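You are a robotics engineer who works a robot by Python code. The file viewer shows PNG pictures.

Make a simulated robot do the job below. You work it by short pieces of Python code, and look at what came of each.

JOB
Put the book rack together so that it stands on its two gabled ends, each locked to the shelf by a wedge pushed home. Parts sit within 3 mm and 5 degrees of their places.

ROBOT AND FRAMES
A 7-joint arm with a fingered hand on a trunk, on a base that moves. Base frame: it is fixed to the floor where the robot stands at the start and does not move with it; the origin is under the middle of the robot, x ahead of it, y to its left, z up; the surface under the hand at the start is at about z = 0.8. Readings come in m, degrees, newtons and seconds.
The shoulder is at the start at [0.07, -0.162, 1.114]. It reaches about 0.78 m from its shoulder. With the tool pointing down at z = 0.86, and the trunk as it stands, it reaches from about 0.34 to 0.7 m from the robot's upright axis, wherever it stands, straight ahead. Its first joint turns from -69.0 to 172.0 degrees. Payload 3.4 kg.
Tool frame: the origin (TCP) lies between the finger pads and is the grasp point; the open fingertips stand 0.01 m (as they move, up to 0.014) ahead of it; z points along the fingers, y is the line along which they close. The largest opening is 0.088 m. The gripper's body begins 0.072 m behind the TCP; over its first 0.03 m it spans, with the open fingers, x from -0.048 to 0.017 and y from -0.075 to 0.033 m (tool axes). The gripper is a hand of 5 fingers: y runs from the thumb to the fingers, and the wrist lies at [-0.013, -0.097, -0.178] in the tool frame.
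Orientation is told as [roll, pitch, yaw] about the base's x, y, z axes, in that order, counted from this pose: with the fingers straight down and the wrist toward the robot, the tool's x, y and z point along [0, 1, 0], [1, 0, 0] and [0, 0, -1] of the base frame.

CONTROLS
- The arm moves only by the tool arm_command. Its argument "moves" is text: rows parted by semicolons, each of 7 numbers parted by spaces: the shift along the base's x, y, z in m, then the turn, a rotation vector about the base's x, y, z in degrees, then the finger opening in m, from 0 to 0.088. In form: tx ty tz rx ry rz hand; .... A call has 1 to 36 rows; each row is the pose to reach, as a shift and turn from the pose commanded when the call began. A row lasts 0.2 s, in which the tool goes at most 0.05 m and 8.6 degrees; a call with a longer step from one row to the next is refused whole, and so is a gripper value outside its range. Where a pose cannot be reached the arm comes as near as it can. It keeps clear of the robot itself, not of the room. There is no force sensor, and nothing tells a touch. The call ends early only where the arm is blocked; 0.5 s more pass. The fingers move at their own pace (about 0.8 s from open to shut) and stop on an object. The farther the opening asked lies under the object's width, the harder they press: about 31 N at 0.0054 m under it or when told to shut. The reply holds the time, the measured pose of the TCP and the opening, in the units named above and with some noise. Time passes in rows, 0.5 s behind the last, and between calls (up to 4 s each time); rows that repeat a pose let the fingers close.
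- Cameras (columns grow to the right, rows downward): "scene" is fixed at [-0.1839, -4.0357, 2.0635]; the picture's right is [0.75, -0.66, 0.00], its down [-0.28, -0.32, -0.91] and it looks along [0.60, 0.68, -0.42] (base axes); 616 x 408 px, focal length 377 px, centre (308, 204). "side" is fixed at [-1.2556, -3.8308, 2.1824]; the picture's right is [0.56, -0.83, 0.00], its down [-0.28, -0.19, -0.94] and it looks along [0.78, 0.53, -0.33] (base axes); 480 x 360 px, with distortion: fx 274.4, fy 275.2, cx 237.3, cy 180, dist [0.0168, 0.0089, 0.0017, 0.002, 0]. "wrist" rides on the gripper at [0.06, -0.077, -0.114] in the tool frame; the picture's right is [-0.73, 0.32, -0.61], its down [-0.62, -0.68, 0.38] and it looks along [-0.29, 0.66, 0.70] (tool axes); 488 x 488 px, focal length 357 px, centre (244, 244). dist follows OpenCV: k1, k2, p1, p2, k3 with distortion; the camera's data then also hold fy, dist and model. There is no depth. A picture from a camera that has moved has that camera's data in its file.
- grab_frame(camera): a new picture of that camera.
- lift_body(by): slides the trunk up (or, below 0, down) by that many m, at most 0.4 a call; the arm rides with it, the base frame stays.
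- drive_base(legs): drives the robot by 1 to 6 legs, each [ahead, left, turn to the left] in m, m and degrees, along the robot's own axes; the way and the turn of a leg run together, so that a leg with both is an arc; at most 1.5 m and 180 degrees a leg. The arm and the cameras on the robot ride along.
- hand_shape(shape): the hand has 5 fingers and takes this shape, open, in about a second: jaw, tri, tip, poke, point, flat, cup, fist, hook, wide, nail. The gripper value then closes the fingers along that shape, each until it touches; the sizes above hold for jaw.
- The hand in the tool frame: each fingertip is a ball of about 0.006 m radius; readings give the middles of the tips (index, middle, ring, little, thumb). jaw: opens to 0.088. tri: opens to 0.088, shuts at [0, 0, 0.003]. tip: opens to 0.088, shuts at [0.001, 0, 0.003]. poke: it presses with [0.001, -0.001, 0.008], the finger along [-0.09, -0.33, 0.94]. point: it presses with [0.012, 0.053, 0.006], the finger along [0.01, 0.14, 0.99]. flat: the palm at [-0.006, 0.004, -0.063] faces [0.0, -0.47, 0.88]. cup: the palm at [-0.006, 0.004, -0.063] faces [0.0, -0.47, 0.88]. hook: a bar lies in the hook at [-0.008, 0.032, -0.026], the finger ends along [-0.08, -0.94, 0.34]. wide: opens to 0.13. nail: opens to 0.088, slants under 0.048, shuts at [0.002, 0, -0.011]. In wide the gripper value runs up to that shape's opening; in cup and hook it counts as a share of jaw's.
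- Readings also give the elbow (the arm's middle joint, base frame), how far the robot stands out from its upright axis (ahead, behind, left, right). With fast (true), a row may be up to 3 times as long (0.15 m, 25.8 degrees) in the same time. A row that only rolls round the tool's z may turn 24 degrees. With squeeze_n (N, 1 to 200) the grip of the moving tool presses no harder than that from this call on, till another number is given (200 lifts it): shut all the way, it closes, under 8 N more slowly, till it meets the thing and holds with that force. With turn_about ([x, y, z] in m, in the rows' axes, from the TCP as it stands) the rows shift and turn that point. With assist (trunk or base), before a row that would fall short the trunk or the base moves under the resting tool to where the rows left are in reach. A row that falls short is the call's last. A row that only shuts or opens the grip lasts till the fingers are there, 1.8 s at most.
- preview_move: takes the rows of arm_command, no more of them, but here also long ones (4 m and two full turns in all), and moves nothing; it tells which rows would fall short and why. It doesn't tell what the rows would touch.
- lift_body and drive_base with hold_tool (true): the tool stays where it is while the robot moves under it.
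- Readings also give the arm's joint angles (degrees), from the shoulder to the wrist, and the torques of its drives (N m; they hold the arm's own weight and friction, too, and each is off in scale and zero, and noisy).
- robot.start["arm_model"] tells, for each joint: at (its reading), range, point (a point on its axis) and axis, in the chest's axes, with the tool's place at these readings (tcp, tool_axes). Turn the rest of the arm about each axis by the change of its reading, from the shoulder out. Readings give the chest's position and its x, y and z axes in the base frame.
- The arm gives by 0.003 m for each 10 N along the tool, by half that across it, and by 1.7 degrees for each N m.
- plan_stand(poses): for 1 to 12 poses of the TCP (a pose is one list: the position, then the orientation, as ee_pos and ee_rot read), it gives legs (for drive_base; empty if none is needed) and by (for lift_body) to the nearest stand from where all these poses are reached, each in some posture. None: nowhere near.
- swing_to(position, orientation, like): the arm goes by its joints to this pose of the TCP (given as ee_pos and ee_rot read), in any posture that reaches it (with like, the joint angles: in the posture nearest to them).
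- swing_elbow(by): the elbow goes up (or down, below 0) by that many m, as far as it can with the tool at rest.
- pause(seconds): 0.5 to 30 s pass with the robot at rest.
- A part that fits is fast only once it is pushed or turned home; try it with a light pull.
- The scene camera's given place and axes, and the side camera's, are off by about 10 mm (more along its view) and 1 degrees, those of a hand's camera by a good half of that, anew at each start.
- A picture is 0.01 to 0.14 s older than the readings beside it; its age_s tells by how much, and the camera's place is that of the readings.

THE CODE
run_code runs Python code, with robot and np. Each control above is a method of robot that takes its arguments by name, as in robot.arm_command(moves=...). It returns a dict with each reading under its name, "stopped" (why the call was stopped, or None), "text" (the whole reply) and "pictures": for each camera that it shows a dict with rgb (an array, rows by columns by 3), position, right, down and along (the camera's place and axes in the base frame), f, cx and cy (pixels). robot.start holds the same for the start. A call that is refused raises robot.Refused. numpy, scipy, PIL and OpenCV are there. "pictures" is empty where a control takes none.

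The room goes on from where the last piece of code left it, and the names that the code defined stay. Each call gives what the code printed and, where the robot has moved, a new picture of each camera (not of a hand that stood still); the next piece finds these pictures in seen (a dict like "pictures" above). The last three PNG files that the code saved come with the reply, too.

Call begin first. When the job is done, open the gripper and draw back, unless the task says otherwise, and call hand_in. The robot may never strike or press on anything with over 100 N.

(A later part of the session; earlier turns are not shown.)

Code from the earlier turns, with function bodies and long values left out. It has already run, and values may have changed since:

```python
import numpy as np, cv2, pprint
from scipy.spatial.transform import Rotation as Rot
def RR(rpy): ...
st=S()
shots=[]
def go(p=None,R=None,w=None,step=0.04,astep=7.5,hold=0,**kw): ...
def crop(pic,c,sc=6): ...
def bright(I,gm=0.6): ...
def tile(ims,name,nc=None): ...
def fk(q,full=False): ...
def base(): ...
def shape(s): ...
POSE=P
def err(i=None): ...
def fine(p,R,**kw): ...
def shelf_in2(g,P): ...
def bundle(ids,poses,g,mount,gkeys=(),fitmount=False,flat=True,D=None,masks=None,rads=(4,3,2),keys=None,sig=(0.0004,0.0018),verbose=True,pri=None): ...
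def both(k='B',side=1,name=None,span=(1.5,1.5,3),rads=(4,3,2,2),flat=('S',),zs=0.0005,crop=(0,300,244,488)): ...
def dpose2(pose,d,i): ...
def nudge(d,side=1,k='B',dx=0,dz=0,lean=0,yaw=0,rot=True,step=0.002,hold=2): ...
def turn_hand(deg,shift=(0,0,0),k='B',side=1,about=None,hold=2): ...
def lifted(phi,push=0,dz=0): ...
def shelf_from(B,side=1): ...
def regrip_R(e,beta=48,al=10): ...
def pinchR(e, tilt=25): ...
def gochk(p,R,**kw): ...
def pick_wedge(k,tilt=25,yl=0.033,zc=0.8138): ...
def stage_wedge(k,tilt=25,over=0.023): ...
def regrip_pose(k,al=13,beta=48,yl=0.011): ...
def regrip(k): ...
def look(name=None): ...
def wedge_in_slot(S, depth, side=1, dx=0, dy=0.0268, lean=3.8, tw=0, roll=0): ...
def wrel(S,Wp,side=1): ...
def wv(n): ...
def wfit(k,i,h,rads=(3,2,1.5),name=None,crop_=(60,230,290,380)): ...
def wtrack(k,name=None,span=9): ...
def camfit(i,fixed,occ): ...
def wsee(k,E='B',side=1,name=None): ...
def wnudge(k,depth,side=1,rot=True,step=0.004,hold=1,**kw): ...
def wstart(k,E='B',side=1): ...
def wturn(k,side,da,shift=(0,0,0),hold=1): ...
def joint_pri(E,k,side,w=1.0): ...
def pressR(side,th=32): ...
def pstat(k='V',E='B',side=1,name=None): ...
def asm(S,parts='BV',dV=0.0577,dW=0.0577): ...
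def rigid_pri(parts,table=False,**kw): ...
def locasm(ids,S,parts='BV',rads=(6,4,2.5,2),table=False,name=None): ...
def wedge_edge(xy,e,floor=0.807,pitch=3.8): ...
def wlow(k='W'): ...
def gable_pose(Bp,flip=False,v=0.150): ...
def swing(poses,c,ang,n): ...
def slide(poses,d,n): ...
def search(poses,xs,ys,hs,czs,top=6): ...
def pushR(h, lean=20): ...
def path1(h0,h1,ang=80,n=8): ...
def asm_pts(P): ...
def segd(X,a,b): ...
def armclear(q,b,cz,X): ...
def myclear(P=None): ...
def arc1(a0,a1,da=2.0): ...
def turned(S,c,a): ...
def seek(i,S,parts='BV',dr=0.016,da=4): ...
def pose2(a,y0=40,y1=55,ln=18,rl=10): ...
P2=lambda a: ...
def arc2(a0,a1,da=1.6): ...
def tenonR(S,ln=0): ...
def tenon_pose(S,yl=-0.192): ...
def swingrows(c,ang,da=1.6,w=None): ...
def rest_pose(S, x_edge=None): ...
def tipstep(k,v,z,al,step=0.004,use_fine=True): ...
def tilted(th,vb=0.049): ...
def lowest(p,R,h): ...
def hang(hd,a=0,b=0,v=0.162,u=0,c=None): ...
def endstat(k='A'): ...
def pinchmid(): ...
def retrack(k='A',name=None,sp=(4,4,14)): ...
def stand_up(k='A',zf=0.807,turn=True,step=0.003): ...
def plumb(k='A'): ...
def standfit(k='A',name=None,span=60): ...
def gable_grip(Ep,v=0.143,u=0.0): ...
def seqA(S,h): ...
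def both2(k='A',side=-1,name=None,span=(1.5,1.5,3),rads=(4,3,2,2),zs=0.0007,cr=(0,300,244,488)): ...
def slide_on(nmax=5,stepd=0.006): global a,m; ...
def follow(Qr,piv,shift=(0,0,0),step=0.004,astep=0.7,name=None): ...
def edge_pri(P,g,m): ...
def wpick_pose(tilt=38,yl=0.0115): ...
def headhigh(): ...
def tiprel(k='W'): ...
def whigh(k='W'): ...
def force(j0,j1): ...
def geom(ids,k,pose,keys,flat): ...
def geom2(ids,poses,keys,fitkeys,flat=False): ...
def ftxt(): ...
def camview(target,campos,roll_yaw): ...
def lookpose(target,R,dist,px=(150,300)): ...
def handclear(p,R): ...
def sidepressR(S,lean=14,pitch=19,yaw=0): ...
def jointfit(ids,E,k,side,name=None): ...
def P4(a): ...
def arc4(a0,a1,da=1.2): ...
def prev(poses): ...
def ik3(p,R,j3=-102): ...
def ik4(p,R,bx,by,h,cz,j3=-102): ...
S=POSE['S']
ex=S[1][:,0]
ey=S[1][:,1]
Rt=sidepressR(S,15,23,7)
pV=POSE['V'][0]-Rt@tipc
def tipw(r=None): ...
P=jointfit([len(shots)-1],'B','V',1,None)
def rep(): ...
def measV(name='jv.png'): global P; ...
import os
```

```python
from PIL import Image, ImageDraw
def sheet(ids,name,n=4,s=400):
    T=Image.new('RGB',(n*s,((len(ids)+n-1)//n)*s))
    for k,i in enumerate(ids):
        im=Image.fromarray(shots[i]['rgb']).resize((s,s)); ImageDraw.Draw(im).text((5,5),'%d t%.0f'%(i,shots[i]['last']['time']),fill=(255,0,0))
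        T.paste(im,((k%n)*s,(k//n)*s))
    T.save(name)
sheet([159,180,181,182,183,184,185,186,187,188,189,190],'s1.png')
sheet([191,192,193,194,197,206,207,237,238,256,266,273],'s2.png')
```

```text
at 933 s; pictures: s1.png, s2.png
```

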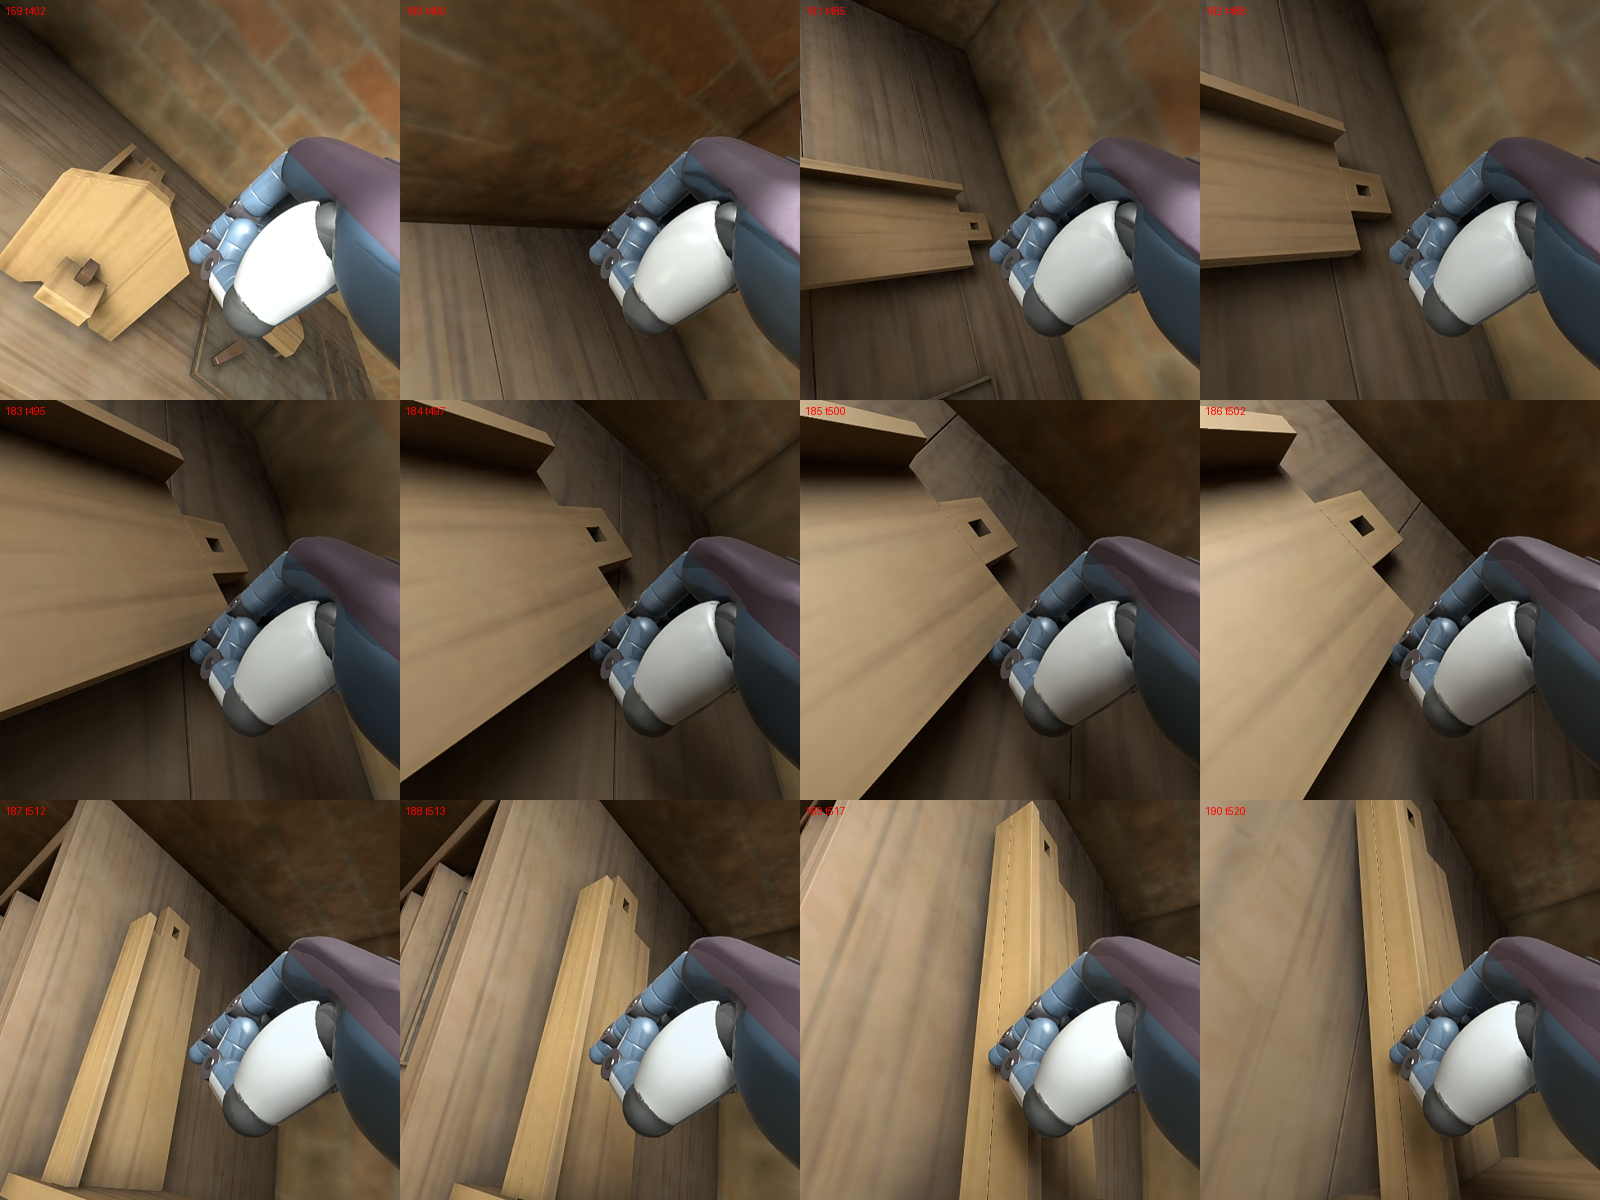

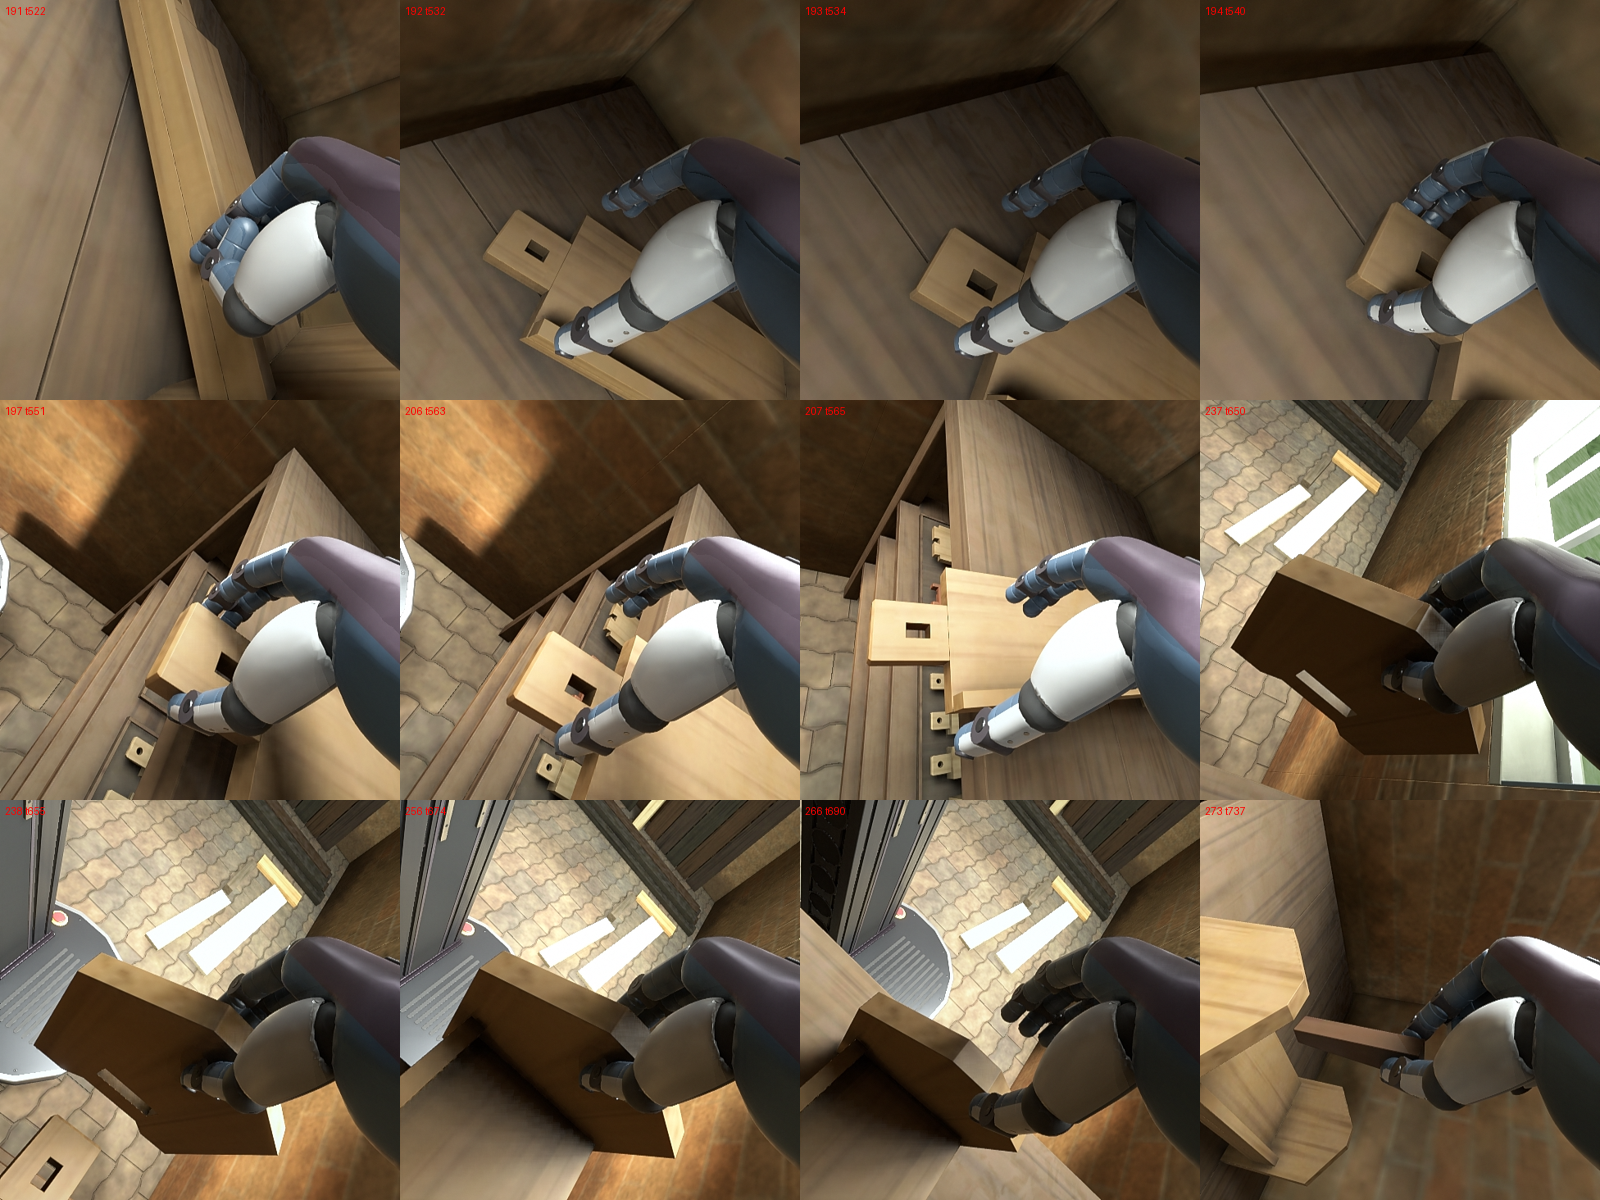

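```python
def jac(l):
    q=np.array(l['joint angles']); CA=np.array(l['chest axes']).T
    p0_,R0_=fk(q)[:2]; J=np.zeros((6,7))
    for k in range(7):
        d=q.copy(); d[k]+=0.01
        p1_,R1_=fk(d)[:2]
        J[:3,k]=CA@(p1_-p0_)/np.radians(0.01); J[3:,k]=CA@Rot.from_matrix(R1_@R0_.T).as_rotvec()/np.radians(0.01)
    return J
def wrench(i0,ids):
    dt=np.mean([np.array(shots[i]['last']['joint torques'])-np.array(shots[i0]['last']['joint torques']) for i in ids],0)
    J=jac(shots[ids[-1]]['last'])
    Wt=np.array([1,1,1.5,1.5,6,6,8.])
    w=np.linalg.lstsq(J.T*Wt[:,None],-dt*Wt,rcond=None)[0]
    Rr=RR(shots[ids[-1]]['last']['ee_rot'])
    F,M=w[:3],w[3:]
    r_=np.cross(F,M)/(F@F)
    print('F',F.round(1),'M',M.round(2),'offset of line from TCP (mm)',(r_*1e3).round(0),'dt',dt.round(2))
wrench(330,[337,338,339,340,341]); wrench(321,[324,325,326]); wrench(290,[300,301,302,303,304]); wrench(290,[295,297]); wrench(146,[151,152]); wrench(146,[156,157])
for i in (146,150,151,152,153,155,156,157,290,295,297,298,300,302,304,330,333,336,338,340,341): print(i,shots[i]['last']['fingertips'][0],shots[i]['last']['ee_rot'])
tile([bright(crop(shots[j],(200,150,400,400),4),0.5) for j in (331,341)],'pv.png')
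```

```text
F [12.4  4.7 25.3] M [-0.64  0.86  1.46] offset of line from TCP (mm) [-18. -42.  17.] dt [-12.7    0.8   -8.7    0.35  -3.51  -1.78  -0.3 ]
F [ 7.5  2.4 18.5] M [-0.76  0.71  1.08] offset of line from TCP (mm) [-26. -55.  18.] dt [-8.98  0.78 -5.74  0.33 -2.3  -0.83 -0.26]
F [-5.7  0.5 24.3] M [ 0.15 -0.67  0.  ] offset of line from TCP (mm) [26.  6.  6.] dt [-10.72   1.16  -4.75   2.61   3.14   3.16  -0.42]
F [-4.9 -1.9 17.7] M [ 0.19 -0.27  0.15] offset of line from TCP (mm) [13. 12.  5.] dt [-7.36  0.09 -2.91  1.57  1.85  2.24 -0.26]
F [ 1.2  4.  14. ] M [-0.27 -0.25 -0.38] offset of line from TCP (mm) [ 10. -16.   4.] dt [-7.46  1.13 -4.15  1.78  2.42  1.08 -0.24]
F [-0.9  1.1 23.8] M [ 0.14 -0.16  0.03] offset of line from TCP (mm) [ 7.  6. -0.] dt [-11.68   0.91  -6.19   1.92   3.52   1.72  -0.43]
146 [0.0012, 0.0012, 0.002] [0.0, -24.9, -3.2]
150 [0.0016, 0.0005, 0.0025] [0.5, -25.4, -3.6]
151 [0.0016, 0.0005, 0.0025] [0.7, -25.5, -3.5]
152 [0.0016, 0.0005, 0.0025] [0.8, -25.7, -3.6]
153 [0.0019, 0.0, 0.0025] [0.5, -25.3, -3.6]
155 [0.0032, -0.0006, 0.0017] [0.6, -25.8, -3.5]
156 [0.0024, -0.0012, 0.0026] [1.1, -26.1, -3.9]
157 [0.0024, -0.0012, 0.0026] [1.0, -26.3, -3.8]
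290 [0.0024, 0.0012, 0.0018] [-0.2, -32.0, 0.4]
295 [0.0024, 0.0012, 0.0018] [0.2, -32.9, 0.2]
297 [0.0018, 0.0029, 0.0034] [0.2, -33.2, 0.1]
298 [0.0021, 0.0015, 0.0023] [0.2, -33.0, 0.2]
300 [0.0016, 0.0035, 0.0025] [0.5, -33.5, 0.2]
302 [0.0018, 0.001, 0.0029] [0.1, -33.8, 0.2]
304 [0.0018, 0.001, 0.0029] [0.3, -34.1, 0.0]
330 [0.0022, 0.0012, 0.0015] [16.4, -23.9, 68.5]
333 [0.0026, 0.0009, 0.0024] [16.5, -24.0, 68.6]
336 [0.0023, 0.0016, 0.0024] [16.6, -24.7, 68.5]
338 [0.0021, 0.0002, 0.0021] [16.5, -24.9, 68.4]
340 [0.0023, 0.0, 0.0017] [16.5, -25.4, 68.4]
341 [0.0014, 0.001, 0.0024] [16.6, -25.4, 68.2]
at 933 s; pictures: pv.png
```

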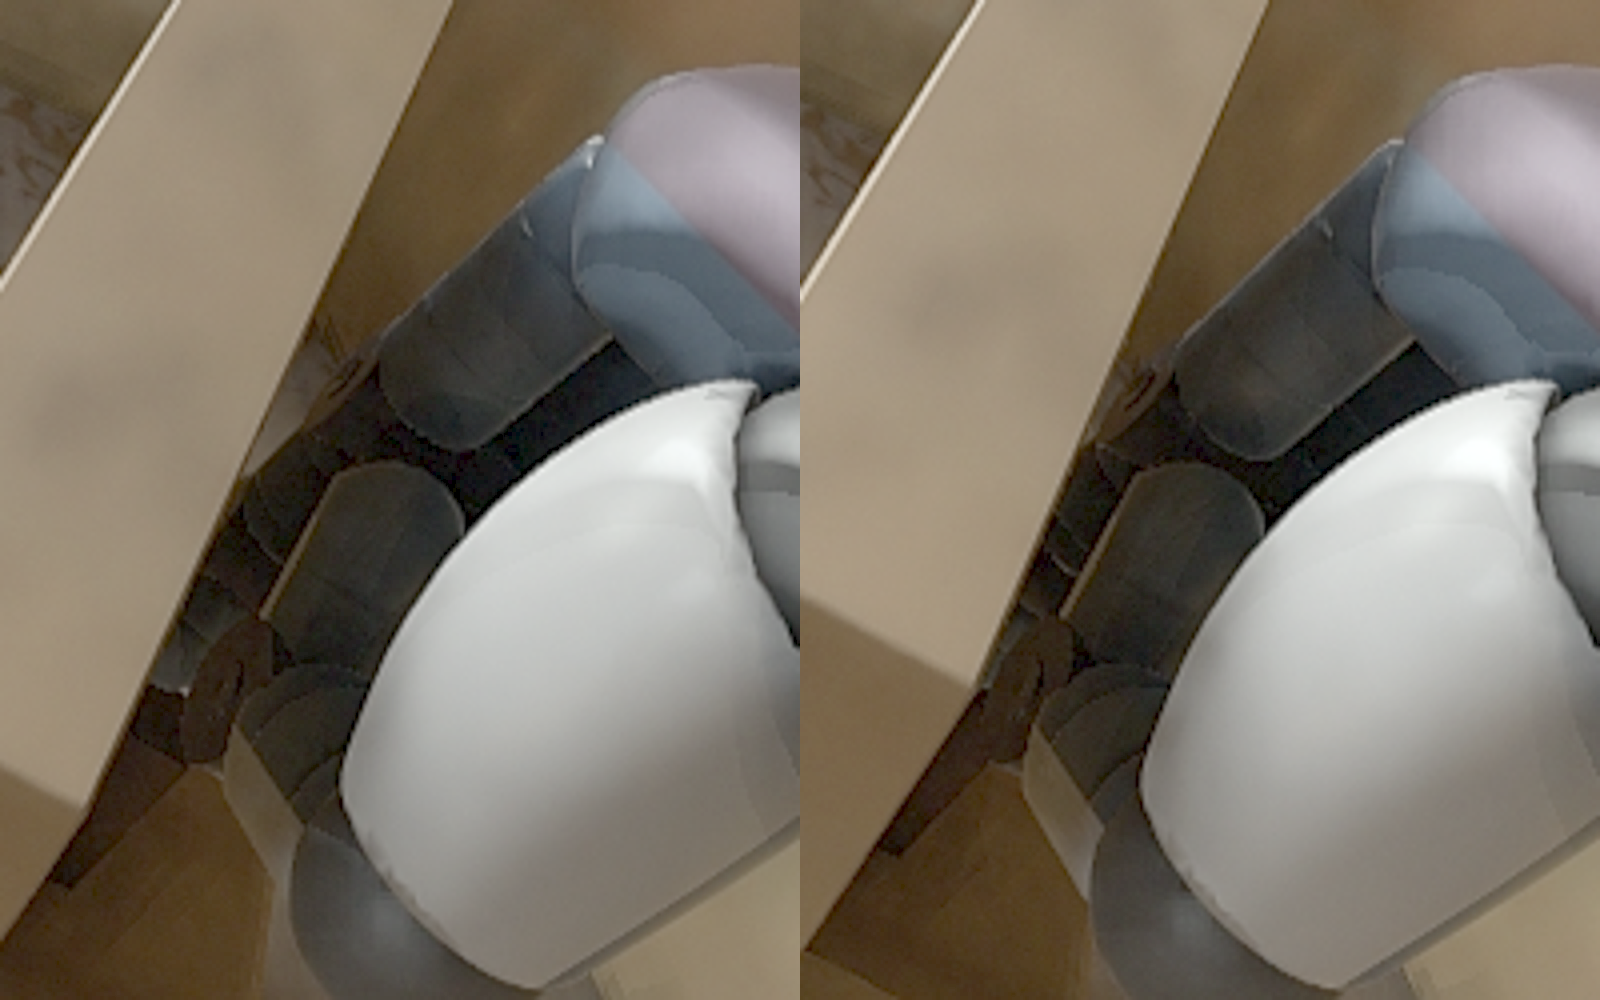

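```python
r=gochk(pV+ex*0.01+ey*0.017+[0,0,0.02],Rt)
r=gochk(pV+ey*0.003+[0,0,0.014],Rt)
r=fine(pV+ey*0.003+[0,0,0.008],Rt)
look(); jz=len(shots)-1
rep()
pc=st.p.copy(); print(pc-pV)
zs=[]
for d in [5,10,14,18,21,23,24.5,26,27.5,29,30.5,32]:
    r=go(pc-[0,0,d*1e-3],Rt); t,F=rep()
    if F[2]>44 or t[2]<-0.002 or abs(t@ex)>0.004 or r['stopped']: break
print(r['stopped'])
```

```text
shot 344
cmd dz 9.7 tip side 1.4 out 4.3 z 4.9 err [-0.   1.  -1.8] F [0. 0. 0.] t 934.6 [0.0015, -0.0013, 0.0026]
[ 0.0029 -0.0027  0.0097]
cmd dz 4.7 tip side 2.1 out 4.3 z 2.2 err [-0.6  1.  -1.1] F [-0.1  0.4  0.6] t 935.2 [0.0015, -0.0013, 0.0026]
cmd dz -0.3 tip side 1.8 out 1.5 z 2.4 err [-0.8 -1.   4.4] F [-0.6 -1.2  8.7] t 935.7 [0.0029, 0.0008, 0.0033]
cmd dz -4.3 tip side 0.6 out 2.3 z 1.4 err [-0.9 -1.   7.5] F [-2.6  0.3 16.4] t 936.4 [0.0024, 0.0026, 0.003]
cmd dz -8.3 tip side 1.1 out 2.3 z 1.1 err [-1.3 -0.7 10.2] F [-3.6  0.6 23.1] t 937.0 [0.0024, 0.0026, 0.003]
cmd dz -11.3 tip side 1.1 out 3.9 z 2.2 err [-2.5 -2.3 13.3] F [-4.2  0.4 28. ] t 937.5 [0.0003, 0.0033, 0.0026]
cmd dz -13.3 tip side 1.5 out 3.4 z 2.0 err [-1.  -2.9 16. ] F [-3.6 -0.4 31.7] t 938.2 [0.002, 0.0026, 0.003]
cmd dz -14.8 tip side 2.4 out 2.1 z 0.8 err [-1.3 -2.4 17.2] F [-1.4 -0.4 33.3] t 939.0 [0.0024, 0.0017, 0.0035]
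cmd dz -16.3 tip side 2.8 out 2.5 z 0.1 err [-2.1 -1.2 17.7] F [ 2.8 -1.3 35. ] t 939.6 [0.0016, 0.0007, 0.0034]
cmd dz -17.8 tip side 2.4 out 3.2 z -0.2 err [-1.7 -0.9 19.1] F [-0.3 -0.7 37. ] t 939.9 [0.0016, 0.0007, 0.0034]
cmd dz -19.3 tip side 2.7 out 3.2 z -0.4 err [-1.8  0.1 21.2] F [ 2.5 -1.7 39.8] t 940.3 [0.0016, 0.0007, 0.0034]
cmd dz -20.8 tip side 1.7 out 1.6 z 0.8 err [-1.6 -1.5 22.1] F [ 0.2 -1.5 41.9] t 941.0 [0.0021, 0.0017, 0.0035]
cmd dz -22.3 tip side 0.9 out 2.8 z 1.9 err [-0.4 -2.7 24.3] F [-1.3 -3.7 44. ] t 941.7 [0.0026, 0.0038, 0.0035]
None
at 942 s; pictures: scene, wrist, side
```

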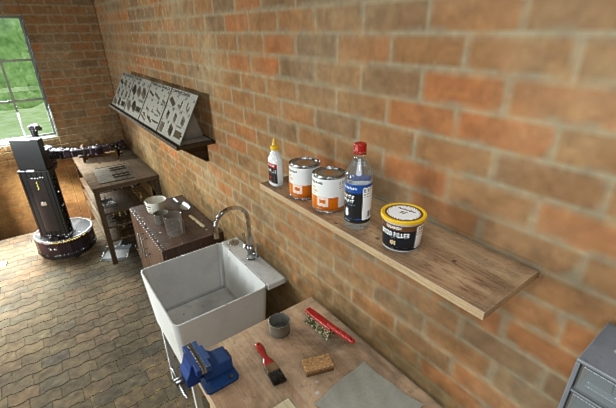

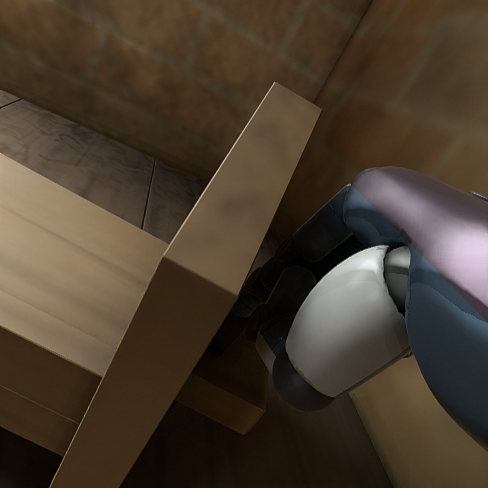

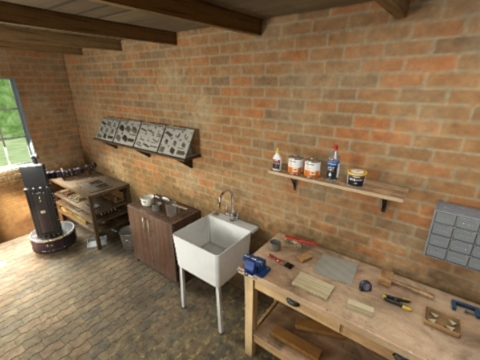

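```python
r=go(st.p+[0,0,0.024],Rt,step=0.008)
measV()
```

```text
shot 358
shot 359
S [0.6529 0.3732 0.8461] [  -0.     -0.   -111.71]
B [0.8006 0.3142 0.8013] [  90.16    0.03 -112.  ]
V [0.8183 0.3069 0.8878] [-89.7    3.8  -21.95]
  mouth: side 0.19 gap -0.07 up 0.23 mm | lean 0.16 roll 0.03 yaw -0.29
  tip: side 0.04 out 23.27 depth 49.66 | head: side 0.45 out 28.14 high 23.68 | lean 3.79 roll 0.31 twist -0.26
rms 0.33 n 1035 t 946
at 946 s; pictures: scene, wrist, side, jv.png
```

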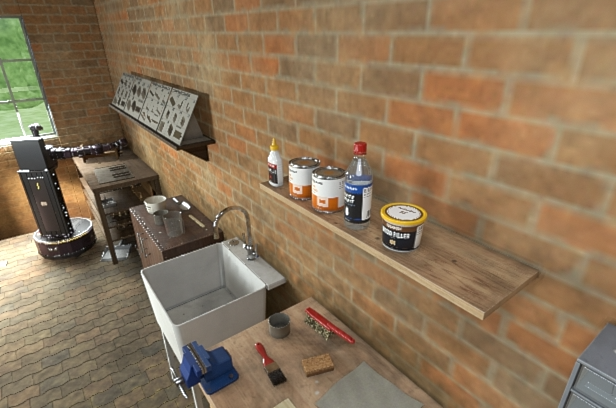

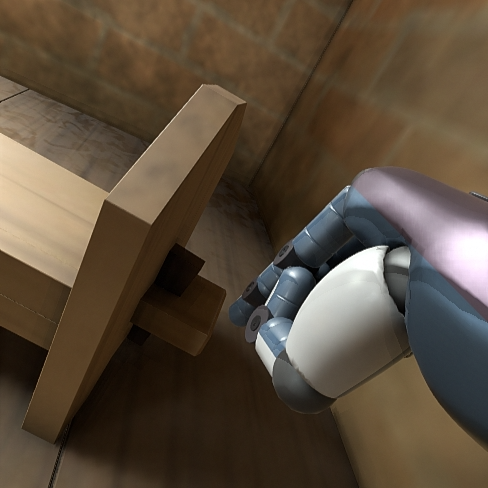

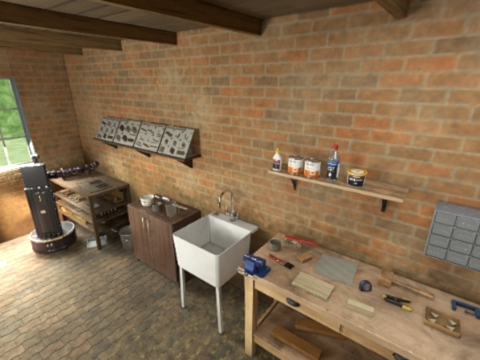

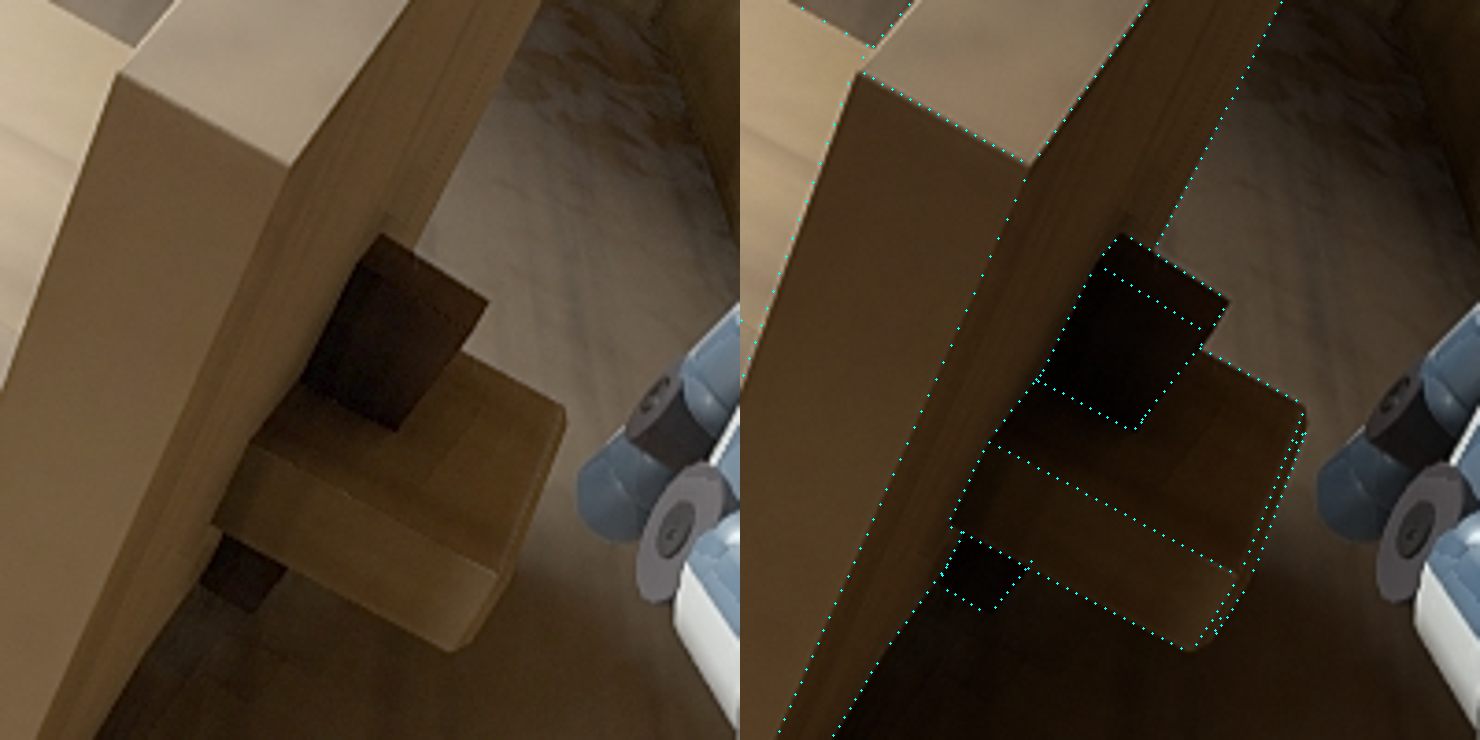

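```python
POSE.update(P); ALL={k:POSE[k] for k in 'SABVW'}; XR=asm_pts(ALL)
r=gochk(pV+ex*0.09+ey*0.045+[0,0,0.06],Rt)
r=shape('tip'); print(st.last['fingertips'],st.w if hasattr(st,'w') else None)
r=go(w=0.034,hold=4); print(st.last['fingertips'],st.last['width'])
XB=asm_pts({k:POSE[k] for k in 'SB'}); XR0=XR; XR=XB
for lean,pitch,yaw in [(15,23,7),(18,15,0),(20,20,0),(22,15,0),(22,20,0),(25,20,0),(22,25,0),(22,20,3)]:
    Rt_=sidepressR(S,lean,pitch,yaw)
    p=POSE['V'][0]+ey*0.002-[0,0,0.009]-Rt_@np.array([0.001,0,0.003])
    print(lean,pitch,yaw,'clear %.1f'%(1e3*handclear(p,Rt_)),'tool y in S',S[1].T@Rt_[:,1],'z',S[1].T@Rt_[:,2],ik4(p,Rt_,*base(),1.028,-92))
XR=XR0
```

```text
[[0.0008, 0.0487, 0.002], [-0.0064, -0.0034, -0.0392], [-0.0211, -0.0058, -0.0455], [-0.0313, -0.0063, -0.0526], [-0.0001, -0.0481, 0.002]] 0.088
[[-0.0004, 0.0237, 0.0039], [-0.007, -0.0036, -0.0399], [-0.021, -0.0057, -0.0475], [-0.0305, -0.0072, -0.0517], [0.0002, -0.0239, 0.0024]] 0.0317
15 23 7 clear 9.2 tool y in S [-0.9136 -0.0072  0.4065] z [-0.3878 -0.2843 -0.8768] ([85, 70, 40, 155, -59, -62], np.float64(0.0))
18 15 0 clear 9.5 tool y in S [-0.9659  0.08    0.2462] z [-0.2588 -0.2985 -0.9186] ([89, 68, 40, 142, -61, -47], np.float64(0.0))
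20 20 0 clear 9.4 tool y in S [-0.9397  0.117   0.3214] z [-0.342  -0.3214 -0.883 ] ([87, 71, 43, 149, -56, -49], np.float64(0.0))
22 15 0 clear 9.6 tool y in S [-0.9659  0.097   0.24  ] z [-0.2588 -0.3619 -0.8956] ([88, 65, 31, 146, -66, -49], np.float64(0.0))
22 20 0 clear 9.4 tool y in S [-0.9397  0.1281  0.3171] z [-0.342  -0.352  -0.8712] ([86, 69, 40, 150, -59, -50], np.float64(0.0))
25 20 0 clear 9.5 tool y in S [-0.9397  0.1445  0.31  ] z [-0.342  -0.3972 -0.8516] ([86, 67, 35, 153, -62, -50], np.float64(0.0))
22 25 0 clear 7.9 tool y in S [-0.9063  0.1583  0.3918] z [-0.4226 -0.3395 -0.8403] ([84, 73, 47, 156, -52, -53], np.float64(0.0))
22 20 3 clear 9.4 tool y in S [-0.9384  0.0825  0.3355] z [-0.3416 -0.3686 -0.8645] ([86, 67, 34, 154, -64, -55], np.float64(0.0))
at 950 s; pictures: scene, wrist, side
```

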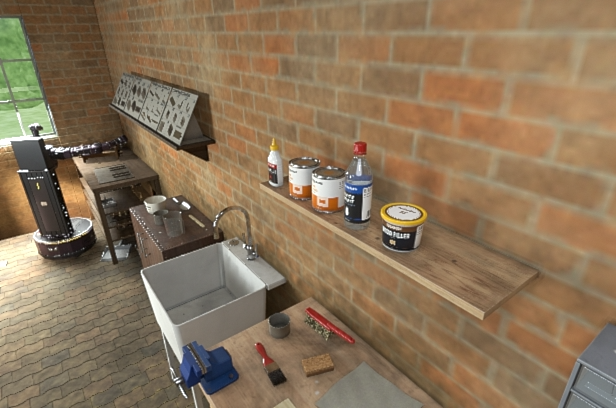

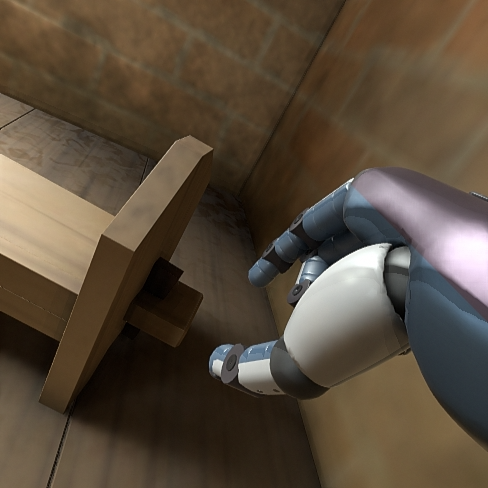

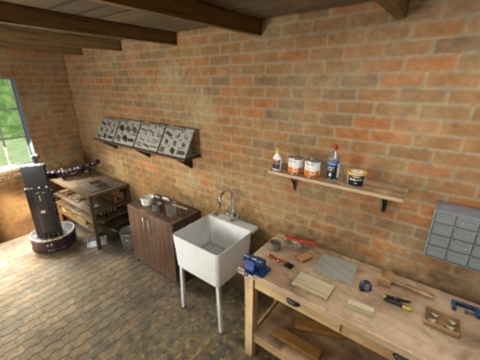

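```python
for a in [(19,14,5),(19,16,5),(18,17,5)]:
    Rt_=sidepressR(S,*a); p=POSE['V'][0]+ey*0.003-[0,0,0.008]-Rt_@np.array([0.0,0,0.003])
    print(a,S[1].T@Rt_[:,1],ik4(p,Rt_,*base(),1.028,-92))
Rp=sidepressR(S,18,17,5)
pP=POSE['V'][0]+ey*0.003-[0,0,0.008]-Rp@np.array([0.0,0,0.003])
r=go(w=0.028,hold=2)
r=gochk(pP+ex*0.03+ey*0.035+[0,0,0.04],Rp)
r=gochk(pP+ey*0.02+[0,0,0.025],Rp); print(r['joint angles'],err()[0])
look(); P=jointfit([len(shots)-1],'B','V',1,'jv.png')
def tipsS():
    l=st.last; R_=RR(l['ee_rot'])
    for k in (0,4):
        t=np.array(l['ee_pos'])+R_@np.array(l['fingertips'][k])-POSE['V'][0]
        print('  tip',k,(S[1].T@t*1e3).round(1))
tipsS()
```

```text
(19, 14, 5) [-0.9666 -0.0012  0.2563] ([88, 60, 21, 147, -73, -57], np.float64(0.0))
(19, 16, 5) [-0.9576  0.0105  0.2879] ([88, 63, 27, 149, -69, -56], np.float64(0.0))
(18, 17, 5) [-0.9527  0.0111  0.3038] ([88, 65, 32, 149, -66, -56], np.float64(0.0))
UNREACH would fall short: row 2 (row 2: joint 5, 6 at its end (1 is at the shoulder); short by 0.023 m and 2.0 degrees; no clear posture reaches the last pose from here; it does with the base 0.1 m ahead and 0.0 to the left; it does with the tool turned by [12.0, -24.0, -13.0] degrees about the base axes; with assist the robot looks for a place from which the rows are in reach)
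fingertips at the last pose
Traceback (most recent call last):
  File "code228", line 7, in <module>
    r=gochk(pP+ex*0.03+ey*0.035+[0,0,0.04],Rp)
  File "code68", line 7, in gochk
    if not t.startswith('every'): print('UNREACH',t[:400]); raise RuntimeError('unreachable')
                                                            ^^^^^^^^^^^^^^^^^^^^^^^^^^^^^^^^^
RuntimeError: unreachable
at 951 s; pictures: scene, wrist, side
```

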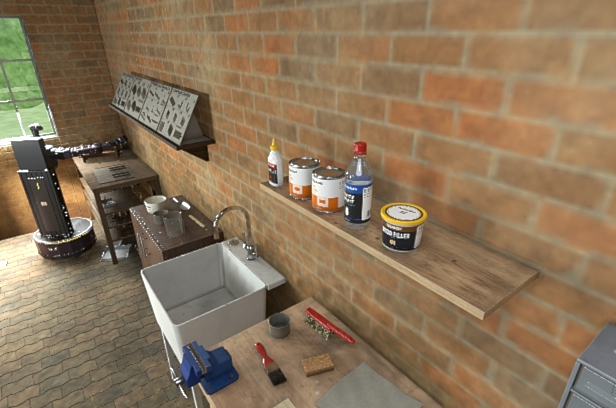

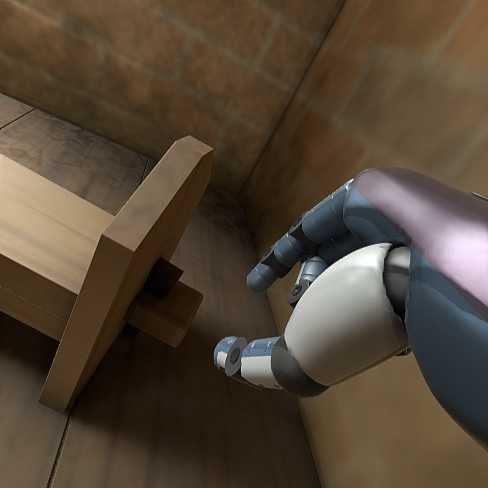

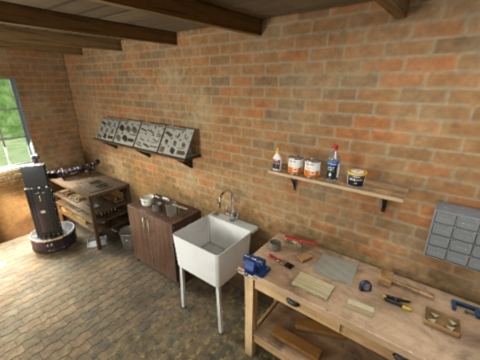

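```python
Rp=sidepressR(S,17,20,5)
pP=POSE['V'][0]+ey*0.003-[0,0,0.008]-Rp@np.array([0.0,0,0.003])
print(S[1].T@Rp[:,1])
r=gochk(pP+ex*0.03+ey*0.02+[0,0,0.04],Rp)
r=gochk(pP+ey*0.012+[0,0,0.028],Rp); print(r['joint angles'],err()[0])
look(); P=jointfit([len(shots)-1],'B','V',1,'jv.png')
def tipsS():
    l=st.last; R_=RR(l['ee_rot'])
    for k in (0,4):
        t=np.array(l['ee_pos'])+R_@np.array(l['fingertips'][k])-POSE['V'][0]
        print('  tip',k,(S[1].T@t*1e3).round(1))
tipsS()
```

```text
[-0.9361  0.0217  0.351 ]
[87.5, 65.0, -73.0, 30.6, 131.7, -70.7, -50.9] [ 0.0012  0.0021 -0.0025]
shot 360
S [0.6529 0.3736 0.8447] [  -0.      0.   -111.76]
B [0.8011 0.3162 0.8002] [  90.13    0.58 -111.97]
V [0.8181 0.3072 0.8865] [-89.27   4.02 -21.36]
  mouth: side -1.04 gap -0.15 up 0.48 mm | lean 0.13 roll 0.57 yaw -0.21
  tip: side -0.45 out 22.88 depth 49.54 | head: side 0.45 out 28.04 high 23.78 | lean 4.02 roll 0.71 twist 0.38
rms 0.32 n 481 t 953
  tip 0 [-20.2  15.3  26.2]
  tip 4 [17.5 14.8 12. ]
at 953 s; pictures: scene, wrist, side, jv.png
```

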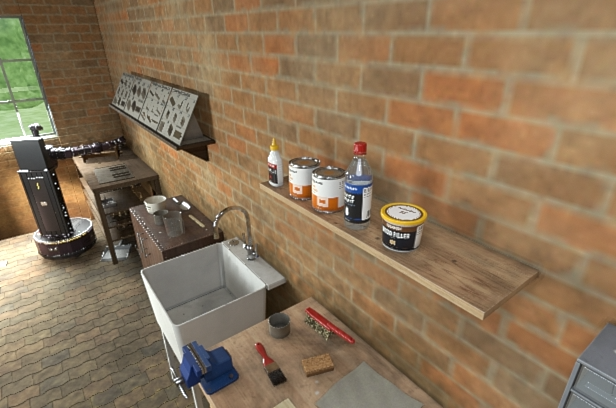

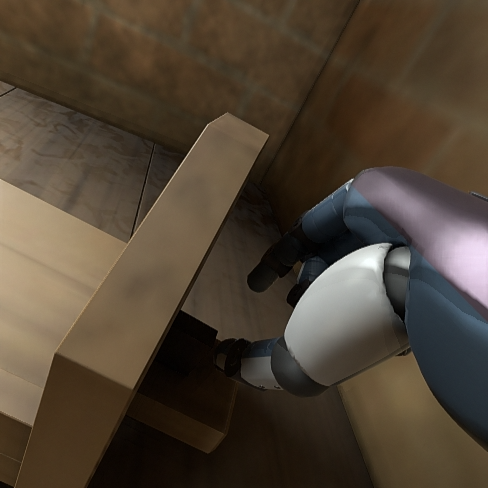

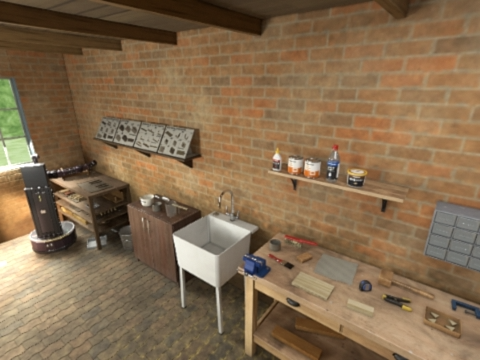

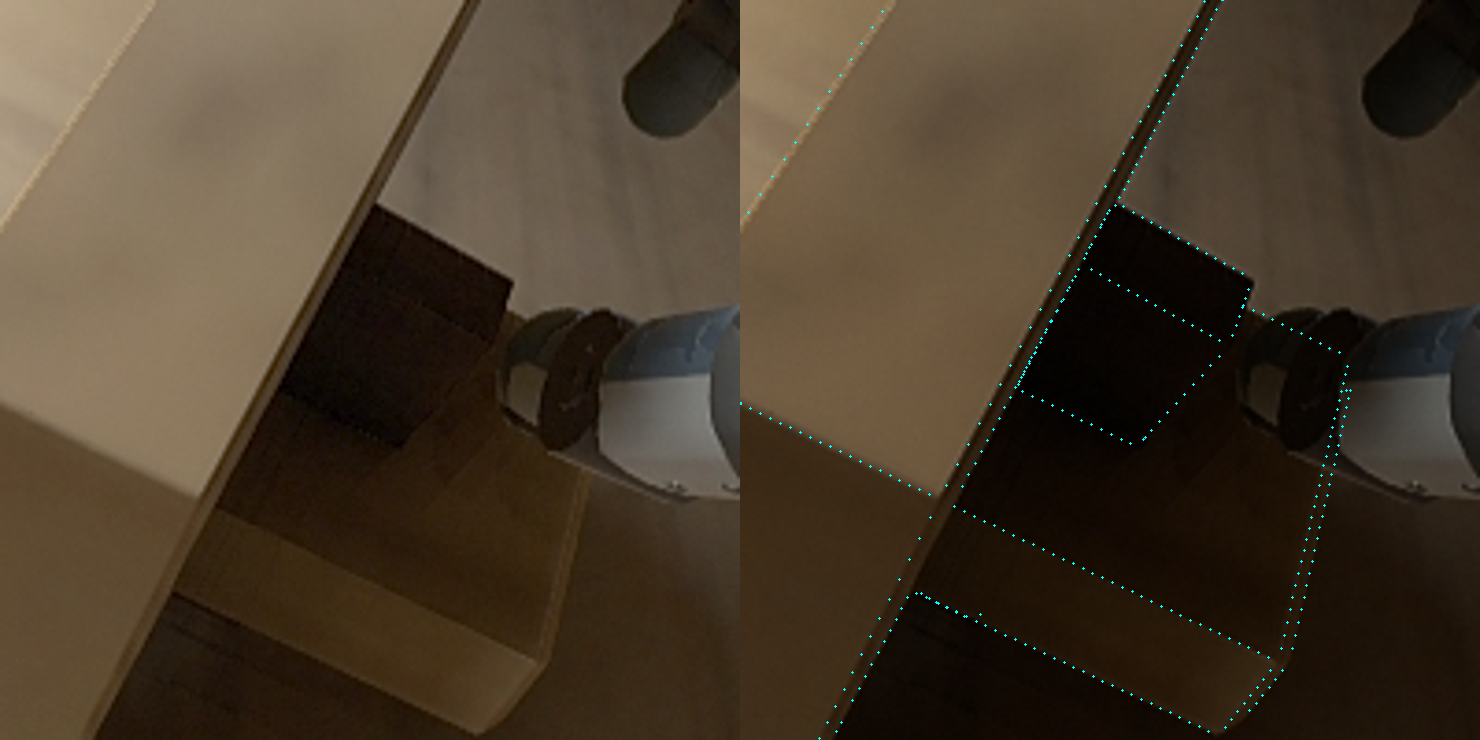

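```python
r=go(w=0.021,hold=2)
def midS():
    l=st.last; R_=RR(l['ee_rot'])
    return np.array(l['ee_pos'])+R_@np.mean([l['fingertips'][0],l['fingertips'][4]],0)-POSE['V'][0]
tg=ey*0.003+[0,0,0.010]
r=gochk(st.p+tg-midS(),Rp); tipsS()
tg=ey*0.003+[0,0,-0.0095]
r=go(st.p+tg-midS(),Rp,step=0.008); tipsS(); print(err()[0],r['joint angles'])
look()
tile([bright(crop(shots[-1],(150,220,350,460),4),0.5)],'pv.png')
```

```text
tip 0 [-15.3   2.2  16.1]
  tip 4 [16.2  1.7  5.5]
  tip 0 [-14.6   4.6  -4.2]
  tip 4 [ 16.9   4.1 -14.7]
[-0.0001  0.0006 -0.0015] [79.6, 70.0, -71.6, 42.2, 135.1, -63.4, -49.6]
shot 361
at 956 s; pictures: scene, wrist, side, pv.png
```

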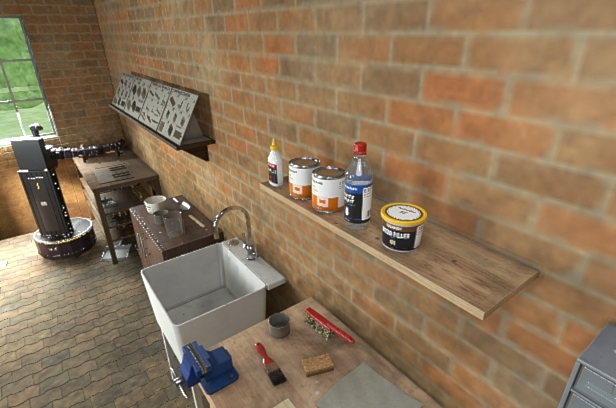

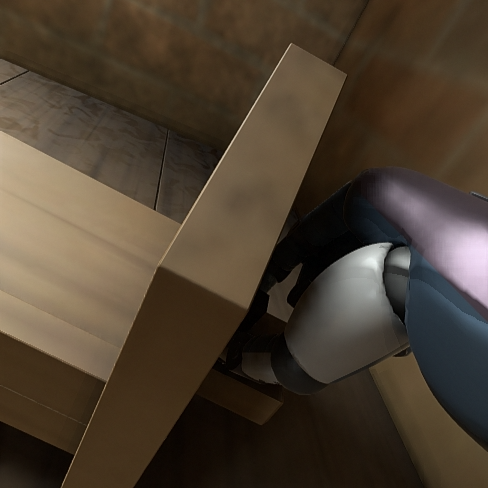

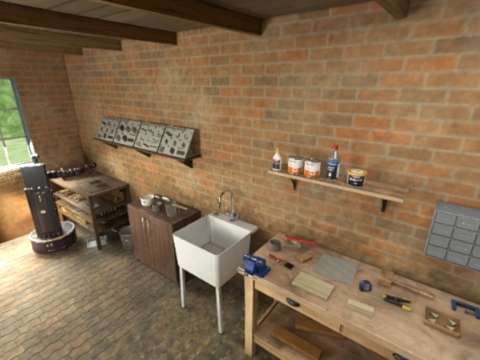

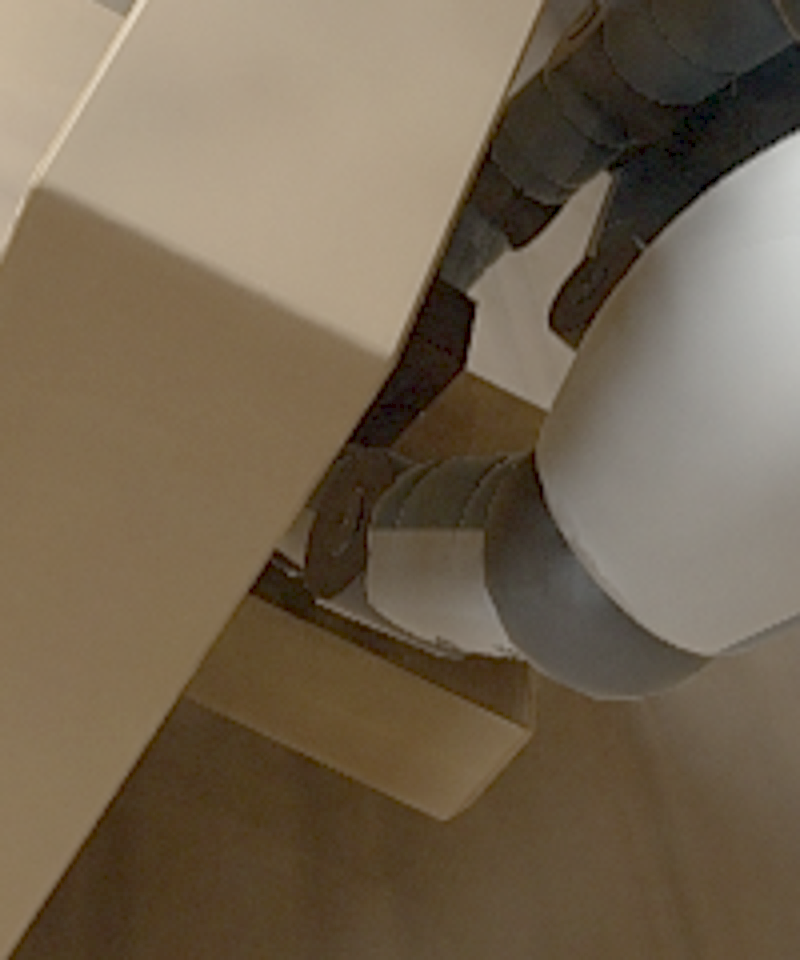

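```python
r=go(st.p-ex*0.001-ey*0.0012,Rp)
r=go(w=0.0,hold=5,squeeze_n=14); tipsS(); print(st.last['width'],err()[0])
look(); jz=len(shots)-1
pc=st.p.copy()
for d in [2,4,6,8]:
    r=go(pc+[0,0,d*1e-3],Rp); look(); print(d,st.last['width'],(err()[0]*1e3).round(1),force(jz,len(shots)-1)[0].round(1)); tipsS()
tile([bright(crop(shots[j],(0,100,350,488),2.2),0.6) for j in (jz,len(shots)-1)],'pv.png')
```

```text
tip 0 [-9.4  2.1 -7. ]
  tip 4 [  9.5   2.3 -13.3]
0.0082 [ 0.0003  0.0017 -0.002 ]
shot 362
shot 363
2 0.0082 [ 0.4  1.8 -3.6] [-0.8 -0.  -2.8]
  tip 0 [-9.5  2.1 -6.6]
  tip 4 [  8.2   2.9 -13.4]
shot 364
4 0.0075 [-0.2  1.9 -4.1] [ 0.4  0.3 -6.7]
  tip 0 [-8.1  1.8 -5.4]
  tip 4 [ 10.5   2.3 -12.6]
shot 365
6 0.0072 [-0.2  1.8 -3.8] [-1.7  1.1 -6.5]
  tip 0 [-8.2  1.6 -2.5]
  tip 4 [10.4  2.2 -9.7]
shot 366
8 0.0072 [ 0.7  0.6 -5. ] [-2.5  1.7 -6.3]
  tip 0 [-7.7  2.3 -2.4]
  tip 4 [11.2  2.4 -8.8]
at 961 s; pictures: scene, wrist, side, pv.png
```

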